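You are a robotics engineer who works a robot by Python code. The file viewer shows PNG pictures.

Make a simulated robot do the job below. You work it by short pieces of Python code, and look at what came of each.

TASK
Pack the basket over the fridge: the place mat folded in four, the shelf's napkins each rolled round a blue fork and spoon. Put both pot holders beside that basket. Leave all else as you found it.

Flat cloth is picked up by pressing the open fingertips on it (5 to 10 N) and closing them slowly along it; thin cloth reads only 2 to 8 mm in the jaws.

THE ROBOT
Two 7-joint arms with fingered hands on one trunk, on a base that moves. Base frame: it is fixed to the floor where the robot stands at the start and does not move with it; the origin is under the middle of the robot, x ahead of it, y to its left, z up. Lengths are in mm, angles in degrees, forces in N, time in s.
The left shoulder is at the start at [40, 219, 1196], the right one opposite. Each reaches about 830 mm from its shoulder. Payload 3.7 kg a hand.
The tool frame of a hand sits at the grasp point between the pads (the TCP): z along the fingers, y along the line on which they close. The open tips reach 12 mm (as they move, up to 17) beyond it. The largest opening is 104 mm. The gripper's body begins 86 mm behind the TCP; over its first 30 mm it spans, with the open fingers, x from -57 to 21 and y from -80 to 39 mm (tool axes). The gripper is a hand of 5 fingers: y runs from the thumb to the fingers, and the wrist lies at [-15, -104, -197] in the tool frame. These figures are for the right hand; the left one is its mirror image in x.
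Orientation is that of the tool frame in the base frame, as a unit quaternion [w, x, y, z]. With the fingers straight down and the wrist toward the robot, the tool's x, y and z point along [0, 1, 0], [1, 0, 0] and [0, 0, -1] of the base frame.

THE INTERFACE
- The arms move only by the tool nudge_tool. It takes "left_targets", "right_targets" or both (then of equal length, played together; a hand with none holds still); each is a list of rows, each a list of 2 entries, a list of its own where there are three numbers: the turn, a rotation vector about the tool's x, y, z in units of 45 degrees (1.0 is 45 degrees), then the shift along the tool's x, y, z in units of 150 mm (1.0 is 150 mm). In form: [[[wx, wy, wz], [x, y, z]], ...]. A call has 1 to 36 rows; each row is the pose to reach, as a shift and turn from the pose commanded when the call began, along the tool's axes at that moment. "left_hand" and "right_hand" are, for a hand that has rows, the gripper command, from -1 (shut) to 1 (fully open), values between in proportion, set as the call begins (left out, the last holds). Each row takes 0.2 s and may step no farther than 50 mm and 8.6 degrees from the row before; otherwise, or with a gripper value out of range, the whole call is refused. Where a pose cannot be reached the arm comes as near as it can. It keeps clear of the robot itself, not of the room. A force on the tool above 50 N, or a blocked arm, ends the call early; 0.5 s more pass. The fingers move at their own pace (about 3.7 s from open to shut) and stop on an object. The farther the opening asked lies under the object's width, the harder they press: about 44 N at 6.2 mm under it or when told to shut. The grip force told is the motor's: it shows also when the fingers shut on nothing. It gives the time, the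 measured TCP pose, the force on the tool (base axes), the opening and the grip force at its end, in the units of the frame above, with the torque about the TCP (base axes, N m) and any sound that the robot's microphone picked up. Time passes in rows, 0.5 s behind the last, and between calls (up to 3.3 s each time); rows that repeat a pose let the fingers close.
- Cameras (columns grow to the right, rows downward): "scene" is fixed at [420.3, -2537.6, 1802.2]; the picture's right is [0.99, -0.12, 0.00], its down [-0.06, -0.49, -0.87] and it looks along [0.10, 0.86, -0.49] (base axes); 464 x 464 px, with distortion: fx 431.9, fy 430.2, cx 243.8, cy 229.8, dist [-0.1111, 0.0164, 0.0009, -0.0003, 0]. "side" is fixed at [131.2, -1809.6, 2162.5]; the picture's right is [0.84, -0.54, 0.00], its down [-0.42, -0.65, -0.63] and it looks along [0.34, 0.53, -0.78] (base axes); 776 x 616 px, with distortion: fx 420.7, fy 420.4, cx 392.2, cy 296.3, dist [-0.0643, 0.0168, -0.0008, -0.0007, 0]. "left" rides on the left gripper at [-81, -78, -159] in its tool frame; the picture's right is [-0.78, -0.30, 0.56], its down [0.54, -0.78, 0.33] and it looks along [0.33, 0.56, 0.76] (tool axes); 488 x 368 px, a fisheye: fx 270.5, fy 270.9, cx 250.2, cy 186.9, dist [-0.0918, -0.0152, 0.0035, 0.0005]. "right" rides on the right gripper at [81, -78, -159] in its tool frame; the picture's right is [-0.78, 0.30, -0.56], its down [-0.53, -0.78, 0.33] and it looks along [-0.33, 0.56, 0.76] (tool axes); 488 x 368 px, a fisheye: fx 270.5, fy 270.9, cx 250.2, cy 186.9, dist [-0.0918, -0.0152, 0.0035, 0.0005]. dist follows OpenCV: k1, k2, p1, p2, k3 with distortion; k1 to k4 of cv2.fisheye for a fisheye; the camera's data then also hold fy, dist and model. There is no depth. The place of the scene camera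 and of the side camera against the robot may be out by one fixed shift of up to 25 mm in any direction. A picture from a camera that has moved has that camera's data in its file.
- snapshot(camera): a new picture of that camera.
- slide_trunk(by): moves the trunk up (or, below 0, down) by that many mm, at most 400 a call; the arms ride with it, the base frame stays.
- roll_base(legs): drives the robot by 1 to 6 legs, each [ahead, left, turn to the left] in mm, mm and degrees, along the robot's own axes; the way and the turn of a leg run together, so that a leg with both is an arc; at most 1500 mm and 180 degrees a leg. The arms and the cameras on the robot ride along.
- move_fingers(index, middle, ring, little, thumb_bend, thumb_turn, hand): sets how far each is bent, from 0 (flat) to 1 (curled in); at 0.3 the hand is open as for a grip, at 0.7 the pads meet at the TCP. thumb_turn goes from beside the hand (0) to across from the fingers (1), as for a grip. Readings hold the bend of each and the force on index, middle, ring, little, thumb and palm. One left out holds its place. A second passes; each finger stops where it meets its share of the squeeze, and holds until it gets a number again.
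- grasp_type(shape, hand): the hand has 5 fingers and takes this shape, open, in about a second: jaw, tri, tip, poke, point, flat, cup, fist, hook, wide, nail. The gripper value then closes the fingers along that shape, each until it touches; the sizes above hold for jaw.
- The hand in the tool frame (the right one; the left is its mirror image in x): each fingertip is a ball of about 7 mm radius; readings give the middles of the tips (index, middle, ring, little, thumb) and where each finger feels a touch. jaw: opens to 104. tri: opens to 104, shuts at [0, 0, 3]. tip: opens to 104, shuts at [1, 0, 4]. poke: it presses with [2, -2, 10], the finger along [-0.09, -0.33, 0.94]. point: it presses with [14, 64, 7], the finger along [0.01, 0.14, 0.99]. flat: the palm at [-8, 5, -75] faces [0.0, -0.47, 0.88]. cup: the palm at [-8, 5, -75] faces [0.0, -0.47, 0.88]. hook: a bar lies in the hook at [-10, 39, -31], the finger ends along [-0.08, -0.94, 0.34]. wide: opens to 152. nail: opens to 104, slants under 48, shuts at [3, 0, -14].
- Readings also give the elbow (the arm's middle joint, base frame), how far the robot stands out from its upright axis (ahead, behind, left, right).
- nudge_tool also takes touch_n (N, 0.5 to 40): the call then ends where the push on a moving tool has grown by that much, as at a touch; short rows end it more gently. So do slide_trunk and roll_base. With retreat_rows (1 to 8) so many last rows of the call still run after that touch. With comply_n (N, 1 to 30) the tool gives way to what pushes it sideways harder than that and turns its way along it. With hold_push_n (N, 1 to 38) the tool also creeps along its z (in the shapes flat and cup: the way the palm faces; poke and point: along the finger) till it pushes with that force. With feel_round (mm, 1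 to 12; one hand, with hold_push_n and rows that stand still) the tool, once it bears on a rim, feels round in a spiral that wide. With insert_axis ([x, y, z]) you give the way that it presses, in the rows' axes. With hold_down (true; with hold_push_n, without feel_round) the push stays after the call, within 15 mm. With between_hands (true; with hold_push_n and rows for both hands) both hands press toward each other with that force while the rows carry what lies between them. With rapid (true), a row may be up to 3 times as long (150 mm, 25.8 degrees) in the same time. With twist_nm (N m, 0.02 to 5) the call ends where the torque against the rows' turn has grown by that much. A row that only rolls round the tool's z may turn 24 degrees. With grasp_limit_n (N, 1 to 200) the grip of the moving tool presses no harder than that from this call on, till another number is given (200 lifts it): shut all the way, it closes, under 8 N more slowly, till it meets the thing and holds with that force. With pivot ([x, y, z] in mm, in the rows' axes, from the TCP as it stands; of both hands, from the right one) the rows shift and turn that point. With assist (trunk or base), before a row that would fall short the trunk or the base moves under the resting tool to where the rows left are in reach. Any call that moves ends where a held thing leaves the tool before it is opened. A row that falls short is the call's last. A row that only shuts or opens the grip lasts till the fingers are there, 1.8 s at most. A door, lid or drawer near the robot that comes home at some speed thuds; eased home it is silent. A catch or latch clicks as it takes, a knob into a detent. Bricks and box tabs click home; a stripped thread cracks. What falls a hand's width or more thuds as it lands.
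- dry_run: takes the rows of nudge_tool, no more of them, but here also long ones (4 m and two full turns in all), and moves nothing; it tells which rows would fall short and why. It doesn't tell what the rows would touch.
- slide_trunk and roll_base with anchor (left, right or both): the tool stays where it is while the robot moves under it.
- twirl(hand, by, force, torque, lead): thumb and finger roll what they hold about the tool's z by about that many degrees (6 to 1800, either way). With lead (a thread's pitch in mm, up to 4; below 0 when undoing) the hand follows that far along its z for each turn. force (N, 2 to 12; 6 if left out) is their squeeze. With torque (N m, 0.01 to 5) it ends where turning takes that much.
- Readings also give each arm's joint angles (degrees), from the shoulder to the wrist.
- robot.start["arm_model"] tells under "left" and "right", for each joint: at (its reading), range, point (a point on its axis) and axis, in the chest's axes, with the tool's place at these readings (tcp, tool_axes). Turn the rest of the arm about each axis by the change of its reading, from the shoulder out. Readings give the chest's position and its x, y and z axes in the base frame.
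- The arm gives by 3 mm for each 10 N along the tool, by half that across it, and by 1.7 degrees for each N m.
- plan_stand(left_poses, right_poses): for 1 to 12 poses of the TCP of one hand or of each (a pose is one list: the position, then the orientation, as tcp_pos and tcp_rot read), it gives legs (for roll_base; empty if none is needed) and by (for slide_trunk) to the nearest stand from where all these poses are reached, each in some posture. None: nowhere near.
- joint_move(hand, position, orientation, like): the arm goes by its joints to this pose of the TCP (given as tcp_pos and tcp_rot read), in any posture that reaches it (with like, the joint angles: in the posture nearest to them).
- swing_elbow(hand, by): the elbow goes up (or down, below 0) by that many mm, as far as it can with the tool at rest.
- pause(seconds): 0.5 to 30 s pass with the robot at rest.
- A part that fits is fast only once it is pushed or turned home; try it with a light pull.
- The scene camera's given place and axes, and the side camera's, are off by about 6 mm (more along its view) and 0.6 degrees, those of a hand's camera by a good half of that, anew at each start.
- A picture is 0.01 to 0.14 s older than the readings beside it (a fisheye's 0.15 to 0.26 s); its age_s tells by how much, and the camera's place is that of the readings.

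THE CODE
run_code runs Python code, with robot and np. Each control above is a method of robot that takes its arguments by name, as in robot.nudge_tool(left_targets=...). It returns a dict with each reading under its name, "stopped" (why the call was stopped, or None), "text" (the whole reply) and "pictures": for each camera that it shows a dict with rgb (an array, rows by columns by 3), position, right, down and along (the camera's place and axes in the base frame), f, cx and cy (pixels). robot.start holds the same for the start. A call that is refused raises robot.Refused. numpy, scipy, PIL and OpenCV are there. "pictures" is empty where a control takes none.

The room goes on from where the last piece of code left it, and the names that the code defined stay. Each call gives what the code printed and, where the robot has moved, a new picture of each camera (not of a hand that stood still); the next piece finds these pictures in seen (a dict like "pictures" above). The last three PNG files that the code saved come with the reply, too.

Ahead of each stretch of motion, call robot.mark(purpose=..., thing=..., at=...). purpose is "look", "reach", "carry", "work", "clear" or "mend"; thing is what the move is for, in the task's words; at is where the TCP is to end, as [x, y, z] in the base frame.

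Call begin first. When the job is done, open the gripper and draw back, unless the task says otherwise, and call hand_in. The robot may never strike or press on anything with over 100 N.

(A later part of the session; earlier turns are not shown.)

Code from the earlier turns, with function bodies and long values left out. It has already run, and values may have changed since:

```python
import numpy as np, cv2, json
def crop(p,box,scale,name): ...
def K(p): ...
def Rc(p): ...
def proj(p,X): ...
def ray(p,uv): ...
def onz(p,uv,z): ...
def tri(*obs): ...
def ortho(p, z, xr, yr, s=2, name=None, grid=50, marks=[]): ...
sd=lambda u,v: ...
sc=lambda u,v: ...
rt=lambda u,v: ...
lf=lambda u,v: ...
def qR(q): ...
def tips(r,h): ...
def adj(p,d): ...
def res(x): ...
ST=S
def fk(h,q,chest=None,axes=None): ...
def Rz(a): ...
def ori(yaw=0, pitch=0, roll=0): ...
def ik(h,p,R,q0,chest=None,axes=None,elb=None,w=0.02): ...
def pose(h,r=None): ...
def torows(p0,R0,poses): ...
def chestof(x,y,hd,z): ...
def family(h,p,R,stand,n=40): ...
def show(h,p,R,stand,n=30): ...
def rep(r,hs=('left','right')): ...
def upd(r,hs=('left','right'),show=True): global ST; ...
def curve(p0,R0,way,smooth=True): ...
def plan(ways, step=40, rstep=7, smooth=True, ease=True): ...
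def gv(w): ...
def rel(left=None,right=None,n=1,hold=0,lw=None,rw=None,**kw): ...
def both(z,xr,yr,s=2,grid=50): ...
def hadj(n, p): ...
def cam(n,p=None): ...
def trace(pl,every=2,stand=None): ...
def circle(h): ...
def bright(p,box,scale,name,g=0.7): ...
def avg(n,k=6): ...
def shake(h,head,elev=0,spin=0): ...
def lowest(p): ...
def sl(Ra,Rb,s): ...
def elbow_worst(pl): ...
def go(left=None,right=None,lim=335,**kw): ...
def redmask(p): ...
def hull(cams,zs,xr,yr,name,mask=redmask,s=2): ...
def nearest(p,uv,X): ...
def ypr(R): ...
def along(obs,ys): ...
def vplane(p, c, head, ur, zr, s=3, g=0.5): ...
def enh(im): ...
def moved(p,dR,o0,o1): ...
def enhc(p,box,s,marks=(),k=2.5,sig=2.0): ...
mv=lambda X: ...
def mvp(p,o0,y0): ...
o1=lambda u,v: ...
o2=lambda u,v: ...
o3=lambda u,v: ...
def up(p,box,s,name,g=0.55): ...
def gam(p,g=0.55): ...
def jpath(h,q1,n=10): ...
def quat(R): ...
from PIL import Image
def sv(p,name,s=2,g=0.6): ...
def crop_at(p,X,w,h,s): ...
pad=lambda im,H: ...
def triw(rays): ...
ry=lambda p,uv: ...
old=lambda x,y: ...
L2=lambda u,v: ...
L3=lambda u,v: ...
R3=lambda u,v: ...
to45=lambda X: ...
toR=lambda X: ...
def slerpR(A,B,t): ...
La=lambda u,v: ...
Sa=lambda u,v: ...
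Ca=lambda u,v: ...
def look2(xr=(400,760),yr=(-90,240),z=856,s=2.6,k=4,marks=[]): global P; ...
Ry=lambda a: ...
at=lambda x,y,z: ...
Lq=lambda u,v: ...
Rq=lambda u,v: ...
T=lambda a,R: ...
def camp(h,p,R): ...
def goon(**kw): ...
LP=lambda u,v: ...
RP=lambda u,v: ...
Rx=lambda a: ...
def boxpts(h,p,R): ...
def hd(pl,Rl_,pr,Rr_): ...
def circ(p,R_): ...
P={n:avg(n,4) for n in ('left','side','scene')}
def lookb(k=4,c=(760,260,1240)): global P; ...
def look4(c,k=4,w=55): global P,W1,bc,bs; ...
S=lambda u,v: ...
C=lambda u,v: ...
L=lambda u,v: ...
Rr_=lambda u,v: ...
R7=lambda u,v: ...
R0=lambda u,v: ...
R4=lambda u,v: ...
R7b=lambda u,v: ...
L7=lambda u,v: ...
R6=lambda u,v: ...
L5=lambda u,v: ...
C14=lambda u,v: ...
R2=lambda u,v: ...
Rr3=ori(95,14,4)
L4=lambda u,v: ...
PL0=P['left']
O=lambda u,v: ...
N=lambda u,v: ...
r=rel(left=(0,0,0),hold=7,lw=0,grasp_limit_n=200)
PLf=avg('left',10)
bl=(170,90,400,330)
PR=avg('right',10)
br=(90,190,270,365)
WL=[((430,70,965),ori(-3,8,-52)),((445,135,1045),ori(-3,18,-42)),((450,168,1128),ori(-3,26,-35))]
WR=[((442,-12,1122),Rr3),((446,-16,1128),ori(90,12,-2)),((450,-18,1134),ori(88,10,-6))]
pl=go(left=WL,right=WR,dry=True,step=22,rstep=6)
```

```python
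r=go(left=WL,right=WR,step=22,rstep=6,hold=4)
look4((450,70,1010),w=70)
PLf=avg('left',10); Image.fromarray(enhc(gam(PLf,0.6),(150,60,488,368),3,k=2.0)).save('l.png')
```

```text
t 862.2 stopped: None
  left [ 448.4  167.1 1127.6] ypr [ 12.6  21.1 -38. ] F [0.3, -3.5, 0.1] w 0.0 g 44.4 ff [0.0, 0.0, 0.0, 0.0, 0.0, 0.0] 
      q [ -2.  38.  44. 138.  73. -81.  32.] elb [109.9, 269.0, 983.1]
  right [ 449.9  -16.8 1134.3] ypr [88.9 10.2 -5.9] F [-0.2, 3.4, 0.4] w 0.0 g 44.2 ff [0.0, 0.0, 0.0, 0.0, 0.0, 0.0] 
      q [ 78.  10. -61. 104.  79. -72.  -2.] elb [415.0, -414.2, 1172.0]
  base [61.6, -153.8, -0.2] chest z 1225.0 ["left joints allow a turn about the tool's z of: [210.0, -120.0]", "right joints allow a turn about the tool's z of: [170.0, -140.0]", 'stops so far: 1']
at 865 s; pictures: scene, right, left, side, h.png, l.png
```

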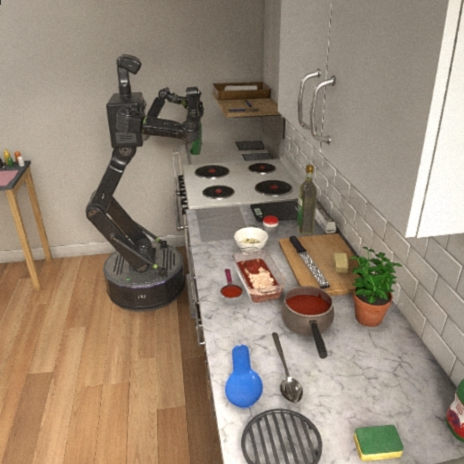

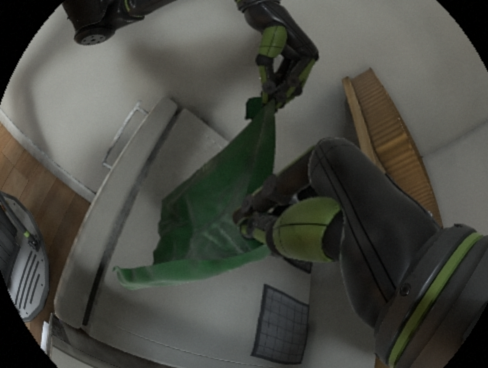

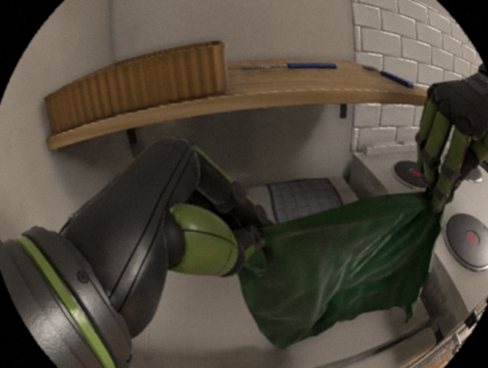

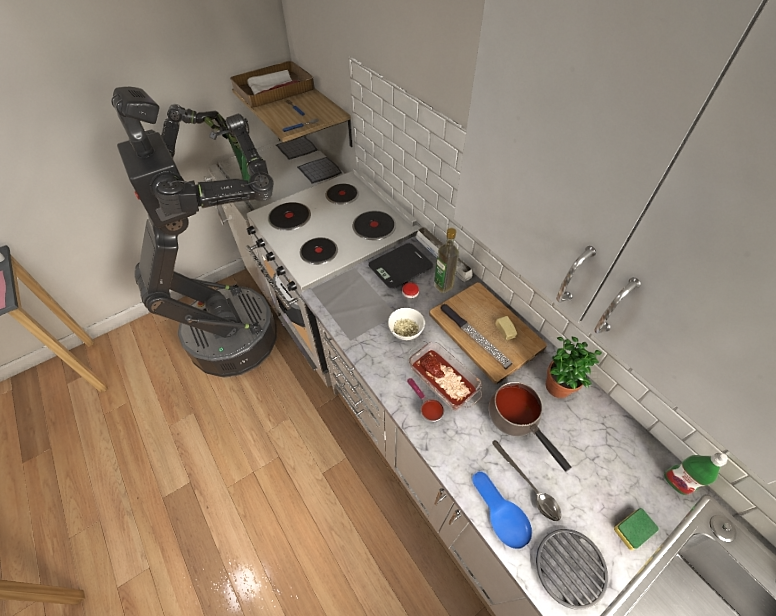

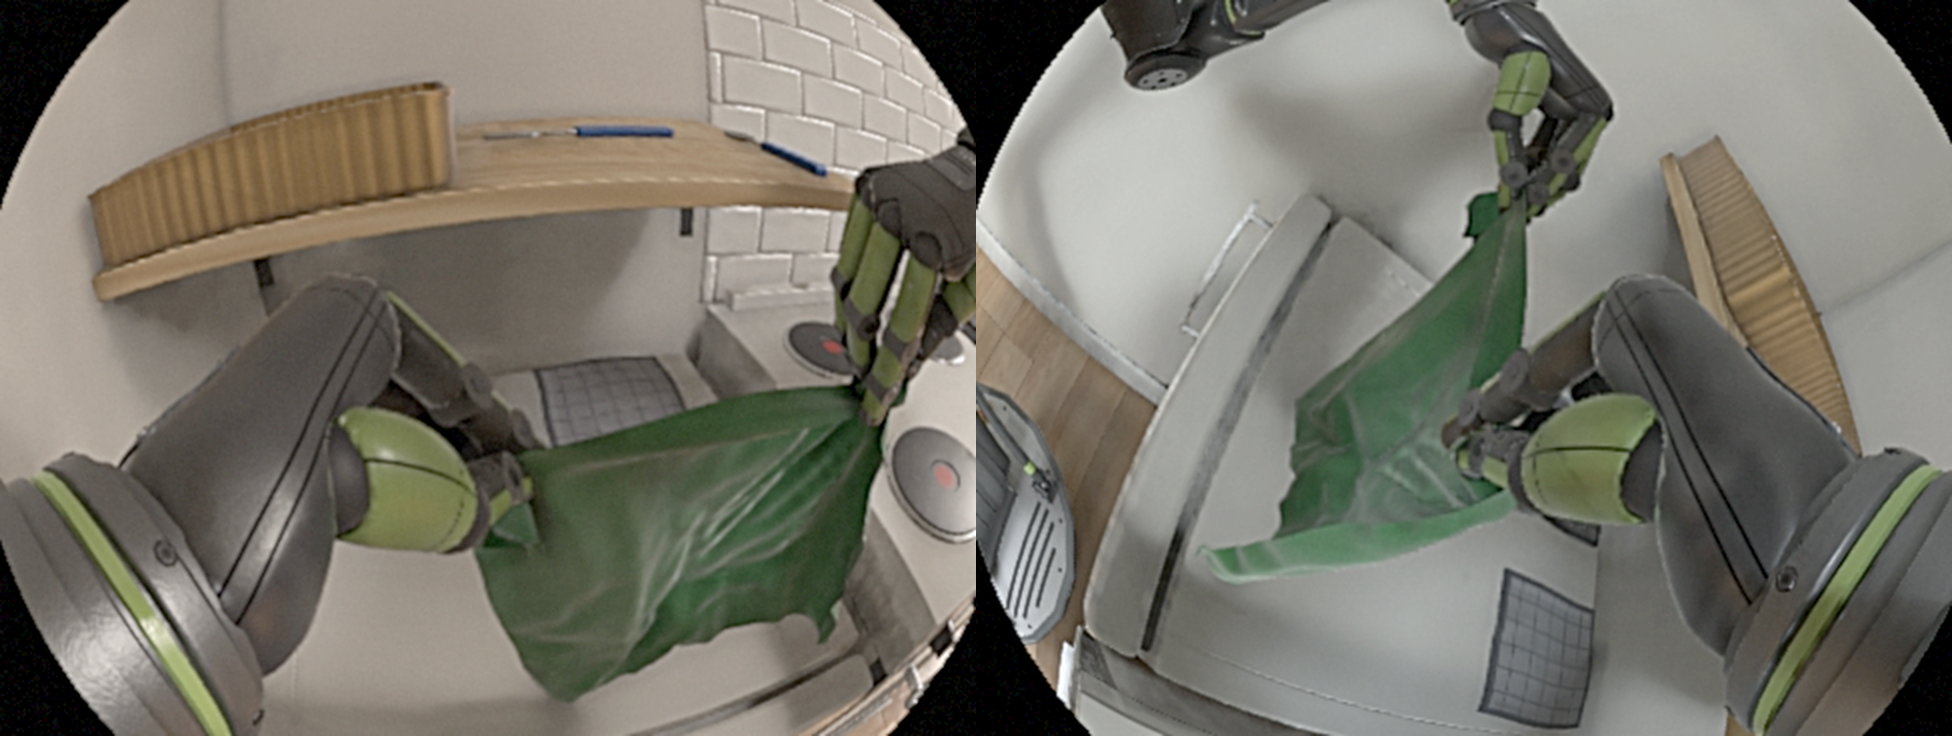

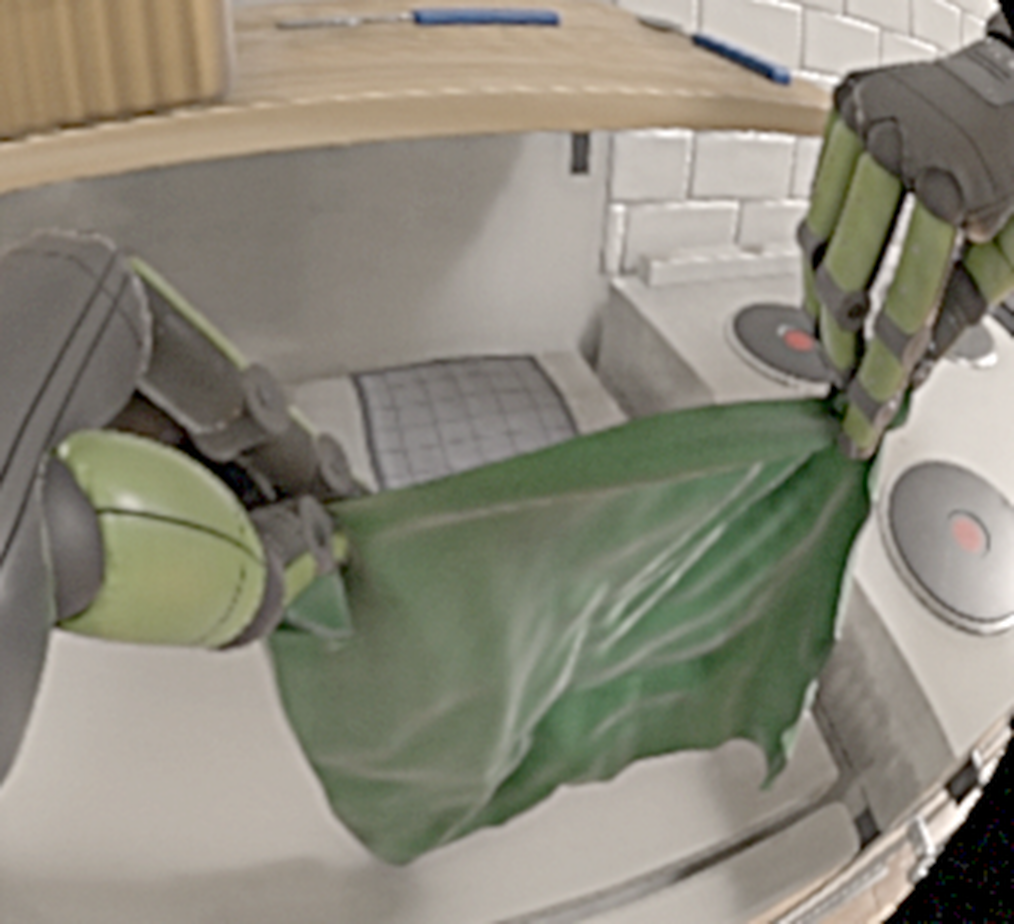

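```python
def shelfd(X):
    X=np.atleast_2d(X); xe=607-0.046*X[:,1]
    dx=np.maximum(xe-X[:,0],0); dz=np.maximum(np.maximum(1168-X[:,2],X[:,2]-1195),0); dy=np.maximum(-150-X[:,1],0)
    return np.sqrt(dx**2+dz**2+dy**2)
def chk(pl,every=2):
    for h in pl:
        q=np.array(ST[h+'_joint angles']); out=[]
        for i,(p,R_) in enumerate(pl[h]):
            q,e,pts=ik(h,p,R_,q); bp=boxpts(h,p,R_); arm=np.linspace(pts[3],pts[5],8)
            if i%every==0 or i==len(pl[h])-1: print(h[0],p.round(),q.round(),round(e,1),'E',pts[3].round(),'W',pts[5].round(),'shelf',int(shelfd(bp).min()),int(shelfd(arm).min()-48),'zmin',int(bp[:,2].min()))
WR=[((445,-40,1135),T(12,ori(150,0,0))),((480,-40,1085),T(30,ori(150,0,0))),((560,-40,1005),T(48,ori(142,0,0))),((685,-38,895),T(52,ori(125,0,0)))]
WL=[((445,172,1132),ori(-3,26,-32)),((480,172,1085),ori(-3,30,-28)),((560,172,1003),ori(-3,34,-20)),((685,172,885),ori(-3,25,-10))]
pl=go(left=WL,right=WR,dry=True,step=26,rstep=7); chk(pl); print([int(hd(a[0],a[1],b[0],b[1])) for a,b in zip(pl['left'],pl['right'])])
```

```text
24 rows: every row is in reach
l [ 448.  168. 1128.] [ -2.  38.  43. 137.  72. -81.  32.] 0.0 E [111. 271. 983.] W [ 272.  265. 1227.] shelf 124 276 zmin 1109
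l [ 446.  169. 1130.] [ -2.  38.  44. 137.  73. -81.  32.] 0.0 E [111. 274. 985.] W [ 271.  265. 1230.] shelf 125 278 zmin 1111
l [ 445.  171. 1131.] [ -1.  39.  44. 137.  73. -81.  32.] 0.0 E [111. 276. 986.] W [ 270.  265. 1233.] shelf 126 279 zmin 1113
l [ 445.  172. 1132.] [ -1.  39.  44. 138.  73. -82.  32.] 0.0 E [111. 277. 987.] W [ 269.  265. 1234.] shelf 126 279 zmin 1114
l [ 445.  172. 1132.] [ -1.  39.  44. 138.  72. -82.  32.] 0.0 E [111. 278. 989.] W [ 269.  264. 1235.] shelf 126 280 zmin 1115
l [ 458.  172. 1113.] [ -3.  36.  41. 138.  67. -78.  28.] 0.0 E [105. 265. 977.] W [ 278.  257. 1214.] shelf 117 270 zmin 1096
l [ 490.  172. 1074.] [ -4.  31.  33. 134.  58. -70.  21.] 0.0 E [100. 241. 960.] W [ 303.  248. 1171.] shelf 97 244 zmin 1058
l [ 526.  172. 1037.] [ -3.  28.  26. 128.  50. -62.  14.] 0.0 E [106. 224. 949.] W [ 335.  240. 1132.] shelf 80 215 zmin 1022
l [ 563.  172. 1000.] [ -0.  26.  19. 120.  45. -54.   8.] 0.0 E [120. 209. 942.] W [ 369.  232. 1095.] shelf 82 190 zmin 988
l [600. 172. 964.] [  5.  25.  13. 110.  42. -51.   4.] 0.0 E [147. 206. 943.] W [ 411.  229. 1070.] shelf 78 161 zmin 957
l [637. 172. 929.] [ 11.  25.   8.  99.  39. -49.  -0.] 0.0 E [179. 201. 948.] W [ 454.  225. 1046.] shelf 106 139 zmin 926
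l [675. 172. 894.] [ 18.  24.   3.  87.  38. -45.  -5.] 0.0 E [213. 193. 956.] W [ 498.  221. 1021.] shelf 133 128 zmin 896
l [685. 172. 885.] [ 20.  23.   1.  83.  38. -44.  -6.] 0.0 E [223. 191. 959.] W [ 509.  219. 1015.] shelf 135 128 zmin 888
r [ 449.  -19. 1134.] [ 79.  10. -60. 102.  82. -72.  -7.] 0.0 E [ 415. -410. 1173.] W [ 447. -154. 1313.] shelf 111 155 zmin 1155
r [ 447.  -27. 1135.] [ 80.   8. -59.  96.  91. -78. -23.] 0.0 E [ 417. -399. 1181.] W [ 467. -147. 1323.] shelf 101 144 zmin 1153
r [ 446.  -33. 1135.] [ 82.   5. -59.  90.  97. -85. -38.] 0.0 E [ 420. -382. 1191.] W [ 483. -133. 1332.] shelf 94 136 zmin 1151
r [ 445.  -38. 1135.] [ 84.   1. -60.  84. 101. -92. -51.] 0.0 E [ 421. -362. 1203.] W [ 494. -113. 1340.] shelf 92 132 zmin 1150
r [ 445.  -40. 1135.] [  86.   -3.  -61.   77.  103. -100.  -63.] 0.0 E [ 420. -339. 1216.] W [ 499.  -88. 1347.] shelf 94 131 zmin 1148
r [ 458.  -40. 1115.] [ 87.  -2. -65.  82.  96. -98. -68.] 0.0 E [ 420. -342. 1216.] W [ 478.  -79. 1334.] shelf 96 137 zmin 1122
r [ 490.  -40. 1074.] [ 84.   1. -71.  87.  85. -91. -69.] 0.0 E [ 420. -356. 1200.] W [ 466.  -82. 1292.] shelf 82 126 zmin 1074
r [ 526.  -40. 1037.] [ 81.   3. -75.  89.  74. -83. -69.] 0.0 E [ 418. -369. 1180.] W [ 469.  -88. 1248.] shelf 64 103 zmin 1032
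r [ 563.  -40. 1003.] [ 77.   5. -79.  88.  64. -75. -69.] 0.0 E [ 415. -377. 1159.] W [ 477.  -93. 1202.] shelf 56 86 zmin 992
r [600. -40. 968.] [ 73.   5. -80.  81.  60. -67. -71.] 0.0 E [ 409. -377. 1138.] W [ 506. -101. 1162.] shelf 60 57 zmin 958
r [637. -39. 935.] [ 70.   3. -80.  72.  58. -58. -74.] 0.0 E [ 403. -370. 1120.] W [ 536. -108. 1122.] shelf 59 40 zmin 924
r [675. -38. 903.] [ 67.   0. -79.  60.  58. -49. -79.] 0.0 E [ 397. -353. 1105.] W [ 566. -114. 1083.] shelf 64 48 zmin 892
r [685. -38. 895.] [ 66.  -1. -78.  56.  58. -46. -81.] 0.0 E [ 395. -346. 1102.] W [ 574. -115. 1073.] shelf 71 54 zmin 884
[150, 152, 149, 147, 146, 145, 146, 146, 144, 143, 139, 130, 123, 116, 110, 104, 99, 96, 94, 91, 88, 85, 82, 80]
at 868 s; pictures: scene, side
```

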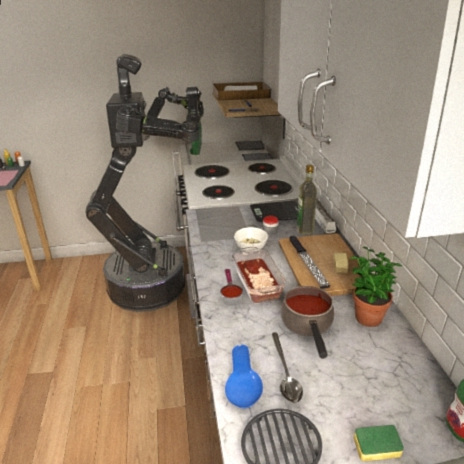

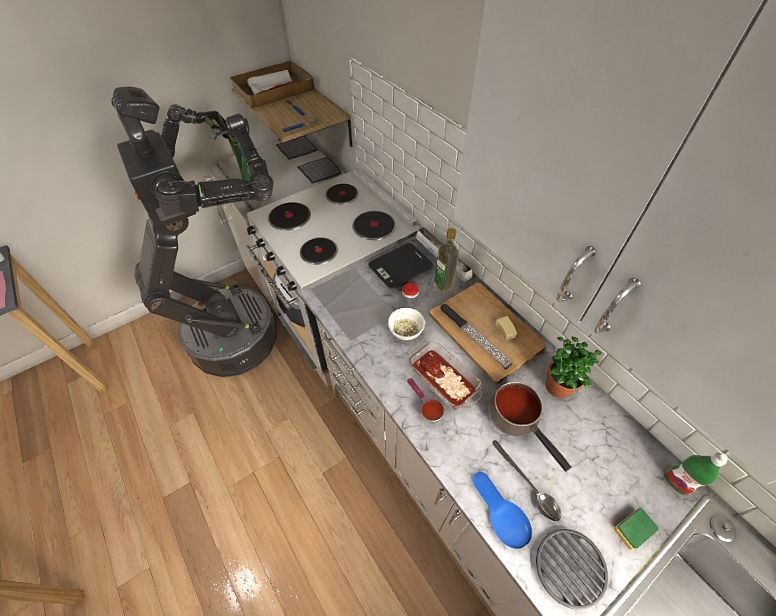

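```python
r=go(left=[((445,168,1132),ori(-3,26,-32))],right=[((445,-20,1137),T(12,ori(152,0,0)))],step=20,rstep=6,hold=4)
P={n:avg(n,6) for n in ('left','right')}
a=np.hstack([enhc(gam(P[n],0.7),(0,0,488,368),2,k=1.8) for n in ('left','right')]); Image.fromarray(a).save('h.png')
```

```text
t 874.9 stopped: None
  left [ 445.3  169.  1132. ] ypr [ 12.2  21.6 -35.3] F [0.3, -2.2, 0.2] w 0.0 g 44.1 ff [0.0, 0.0, 0.0, 0.1, 0.0, 0.0] 
      q [ -1.  39.  44. 139.  72. -83.  34.] elb [115.0, 276.0, 987.0]
  right [ 445.4  -20.5 1137. ] ypr [151.2 -10.5  -5.6] F [-0.4, 2.5, 0.3] w 0.0 g 43.6 ff [0.0, 0.0, 0.1, 0.0, 0.1, 0.1] 
      q [ 96.  -5. -72.  71. 114. -95. -72.] elb [416.0, -326.1, 1261.0]
  base [61.6, -153.8, -0.2] chest z 1222.5 ["left joints allow a turn about the tool's z of: [210.0, -120.0]", "right joints allow a turn about the tool's z of: [200.0, -50.0]", 'stops so far: 1']
at 875 s; pictures: scene, right, left, side, h.png
```

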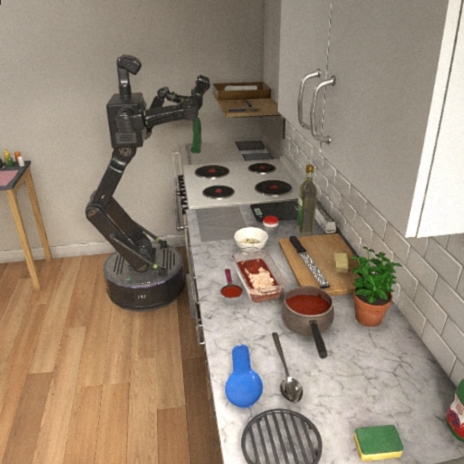

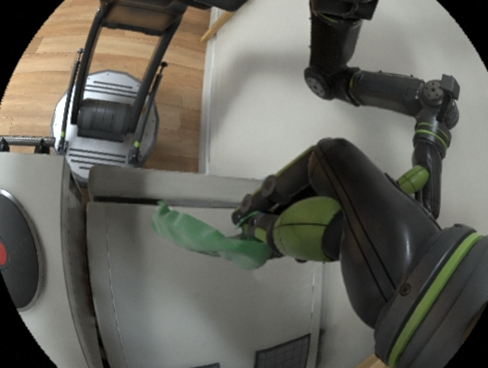

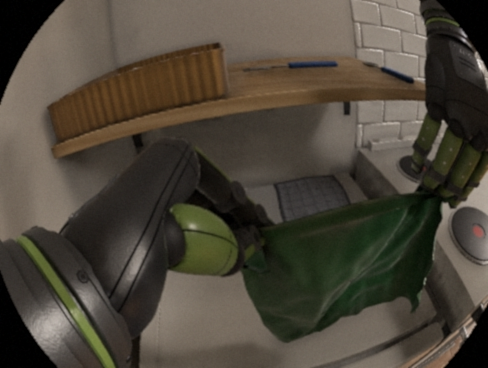

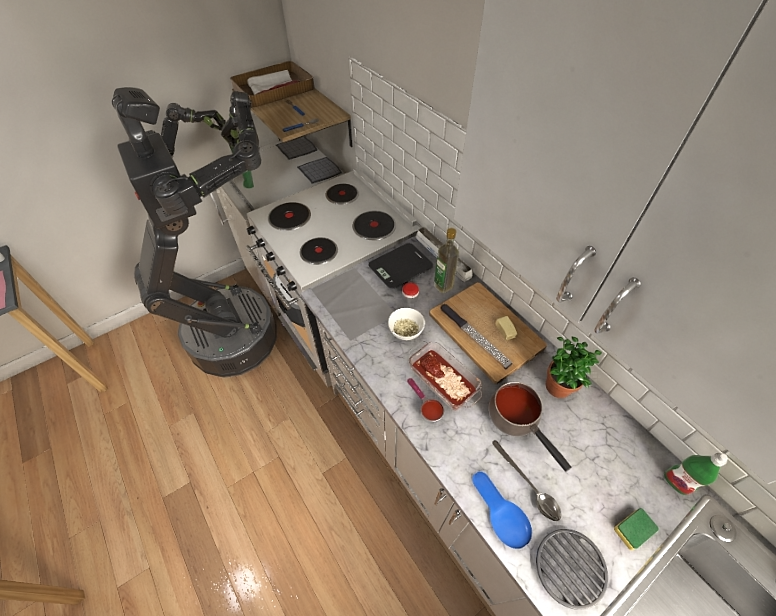

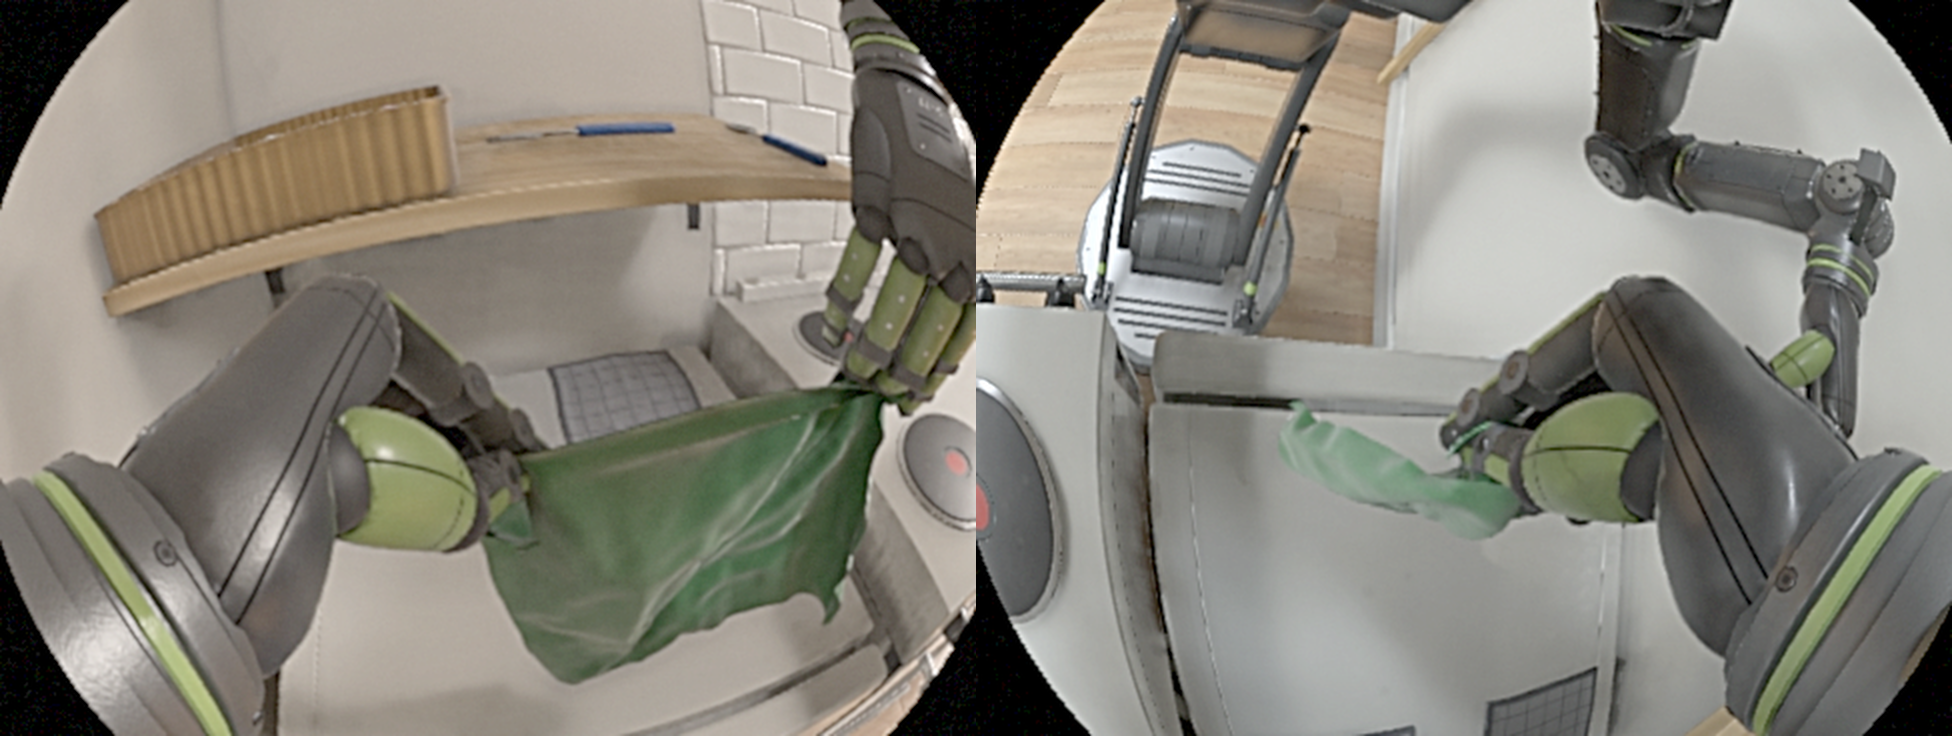

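```python
PLf=avg('left',12); PR=avg('right',12); PS={n:avg(n,10) for n in ('scene','side')}
im,back=vplane(PLf,(450,75),0,(-160,160),(850,1200),s=2.6,g=0.5)
for z in range(850,1201,50): cv2.line(im,(0,int((1200-z)*2.6)),(20,int((1200-z)*2.6)),(255,255,0),1); cv2.putText(im,str(z),(22,int((1200-z)*2.6)+4),0,0.45,(255,0,255),1)
for y in range(-80,231,40): u=int((75-y+160)*2.6); cv2.line(im,(u,0),(u,900),(255,255,0),1); cv2.putText(im,str(y),(u+2,14),0,0.45,(255,0,255),1)
Image.fromarray(im).save('o.png')
Image.fromarray(np.hstack([enhc(gam(PLf,0.5),(390,160,470,240),10,k=2.3),enhc(gam(PR,0.6),(215,190,295,270),10,k=2.3)])).save('r.png')
bc2=crop_at(PS['scene'],(450,60,1010),22,38,8); Image.fromarray(enhc(gam(PS['scene'],0.6),bc2,12,k=2.3)).save('s.png')
print('BR',tri((PLf,(414,311)),(PR,((1296-976)/2,403/2))))
```

```text
BR (array([415. , -36.6, 954.1]), [5.9, 5.9])
at 875 s; pictures: o.png, r.png, s.png
```

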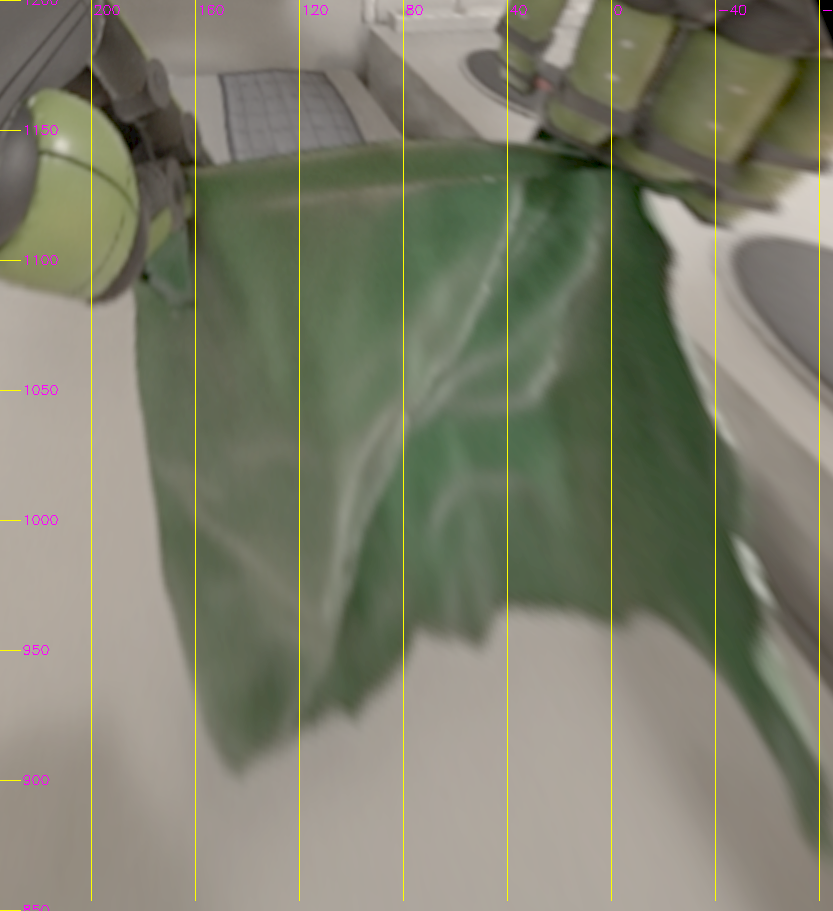

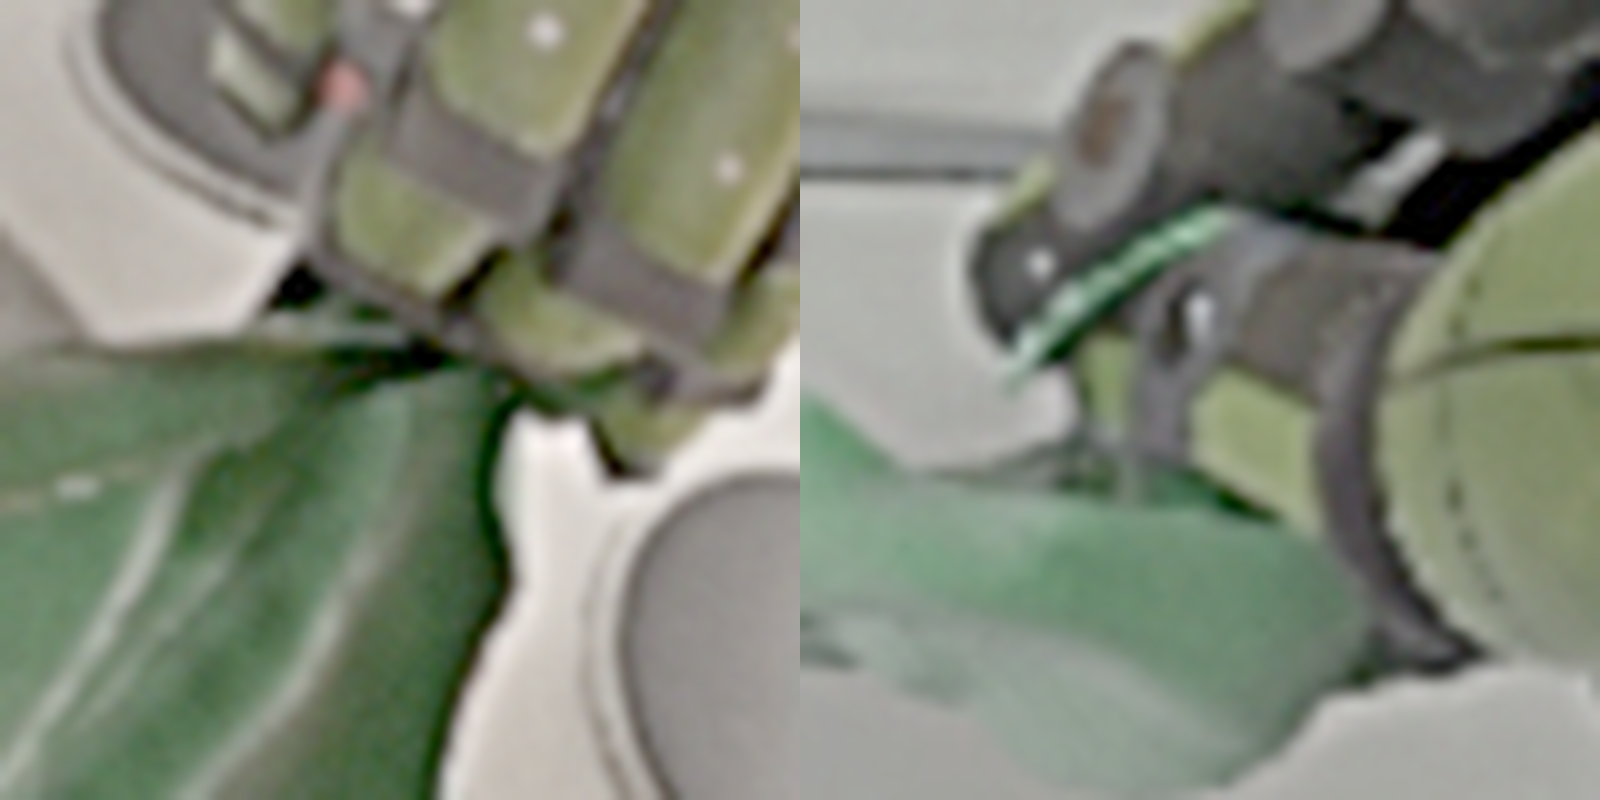

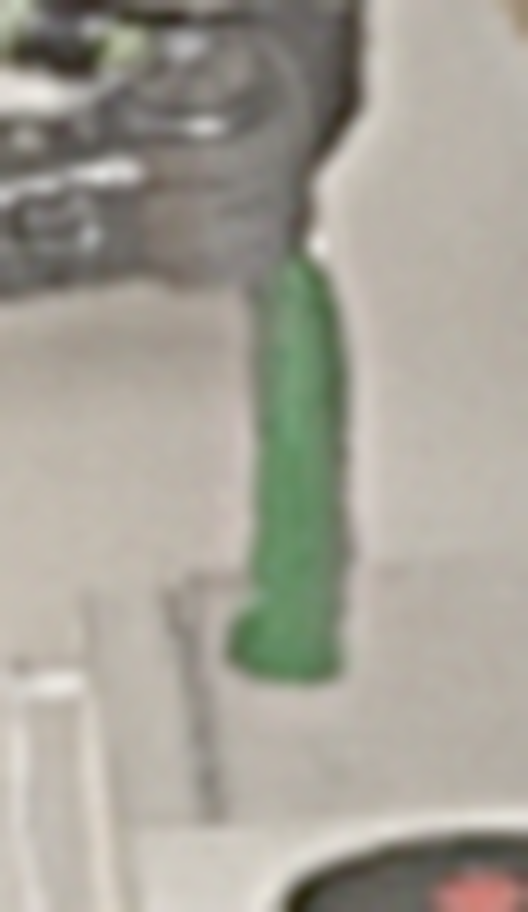

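```python
robot.mark(purpose='carry',thing='green napkin',at=[672,203,880])
WL=[((455,180,1090),ori(-3,28,-30)),((500,188,1040),ori(-3,31,-25)),((575,196,968),ori(-3,32,-18)),((672,203,880),ori(-3,25,-8))]
WR=[((455,0,1068),T(22,ori(152,0,0))),((497,9,1010),T(34,ori(150,0,0))),((562,17,945),T(44,ori(142,0,0))),((640,25,888),T(48,ori(128,0,0)))]
pl=go(left=WL,right=WR,dry=True,step=20,rstep=6); chk({'right':pl['right']},3); print([int(hd(a[0],a[1],b[0],b[1])) for a,b in zip(pl['left'],pl['right'])]); print([int(np.linalg.norm(a[0]-b[0])) for a,b in zip(pl['left'],pl['right'])])
```

```text
21 rows: every row is in reach
r [ 446.  -17. 1128.] [ 95.  -5. -73.  71. 113. -94. -72.] 0.0 E [ 416. -322. 1257.] W [ 497.  -53. 1343.] shelf 94 136 zmin 1140
r [ 454.   -1. 1074.] [ 92.  -6. -79.  76. 104. -86. -72.] 0.0 E [ 417. -319. 1238.] W [ 475.  -37. 1294.] shelf 92 117 zmin 1081
r [ 483.    7. 1026.] [ 89.  -6. -85.  78.  93. -78. -72.] 0.0 E [ 418. -320. 1222.] W [ 468.  -32. 1246.] shelf 84 101 zmin 1027
r [519.  12. 986.] [ 86.  -6. -90.  77.  84. -70. -71.] 0.0 E [ 417. -320. 1203.] W [ 475.  -32. 1200.] shelf 82 85 zmin 982
r [555.  16. 951.] [ 83.  -6. -93.  73.  76. -62. -70.] 0.0 E [ 415. -318. 1184.] W [ 488.  -35. 1159.] shelf 87 72 zmin 944
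r [589.  20. 923.] [ 79.  -7. -94.  66.  72. -55. -70.] 0.0 E [ 410. -314. 1163.] W [ 510.  -40. 1123.] shelf 79 60 zmin 914
r [623.  23. 898.] [ 75.  -9. -94.  57.  70. -48. -71.] 0.0 E [ 404. -304. 1144.] W [ 533.  -46. 1091.] shelf 77 60 zmin 889
r [640.  25. 888.] [ 74. -10. -94.  52.  70. -44. -72.] 0.0 E [ 400. -297. 1135.] W [ 544.  -48. 1077.] shelf 80 64 zmin 879
[119, 114, 110, 106, 104, 102, 102, 101, 100, 97, 93, 89, 84, 80, 75, 69, 63, 56, 49, 41, 37]
[187, 184, 182, 181, 181, 181, 181, 181, 181, 181, 181, 181, 181, 180, 180, 180, 180, 180, 180, 180, 181]
at 875 s; pictures: scene, side
```

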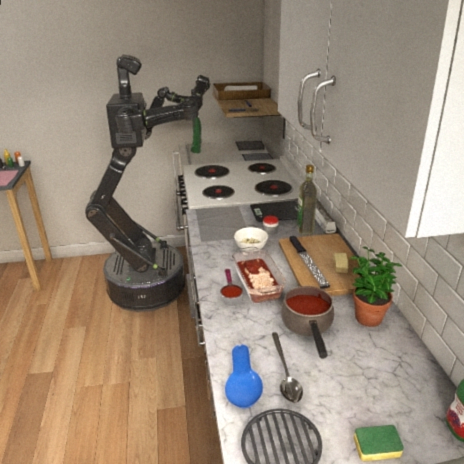

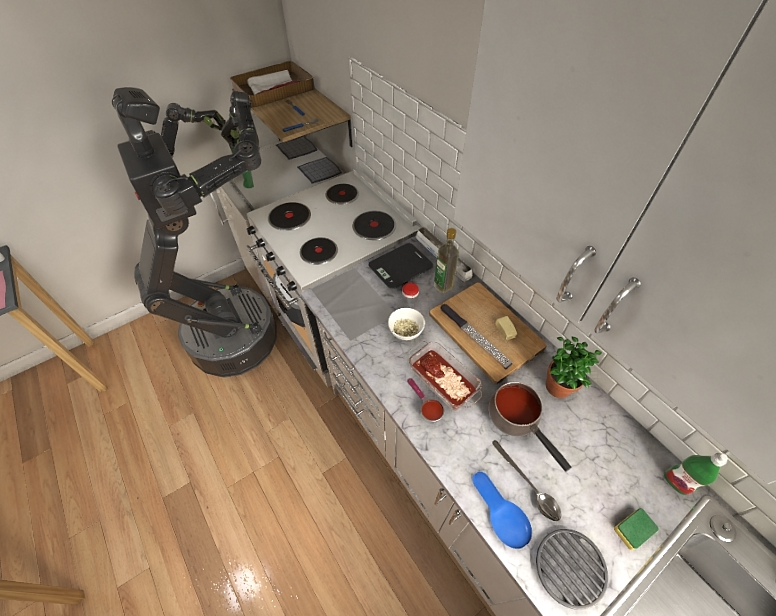

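```python
WL[2]=((575,196,968),ori(-5,32,-22)); WL[3]=((672,203,882),ori(-8,25,-18))
pl=go(left=WL,right=WR,dry=True,step=20,rstep=6); print([int(hd(a[0],a[1],b[0],b[1])) for a,b in zip(pl['left'],pl['right'])], boxpts('left',*pl['left'][-1])[:,2].min())
r=go(left=WL,right=WR,step=20,rstep=6,hold=2)
look2(xr=(400,760),yr=(-100,260),z=853,s=2.5)
a=np.hstack([enhc(gam(P[n],0.7),(0,0,488,368),2,k=1.8) for n in ('left','right')]); Image.fromarray(a).save('h.png')
```

```text
21 rows: every row is in reach
[119, 114, 110, 106, 104, 103, 102, 101, 101, 100, 99, 96, 94, 92, 91, 88, 84, 81, 77, 73, 71] 878.3399632694762
t 880.5 stopped: None
  left [672.9 203.3 882.8] ypr [ -0.1  23.9 -19.6] F [-0.2, -0.1, 0.4] w 0.0 g 44.1 ff [0.0, 0.0, 0.1, 0.0, 0.0, 0.0] 
      q [ 20.  26.   8.  77.  60. -48. -22.] elb [220.0, 208.0, 968.0]
  right [641.   26.  887.9] ypr [117.9 -27.7 -41.3] F [0.2, 0.1, 0.1] w 0.0 g 43.7 ff [0.0, 0.0, 0.0, 0.0, 0.0, 0.0] 
      q [ 72. -10. -90.  52.  65. -46. -73.] elb [397.0, -299.0, 1129.0]
  base [61.6, -153.8, -0.2] chest z 1225.4 ["left joints allow a turn about the tool's z of: [70.0, -160.0]", "right joints allow a turn about the tool's z of: [80.0, -20.0]", 'stops so far: 1']
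at 881 s; pictures: scene, right, left, side, o.png, h.png
```

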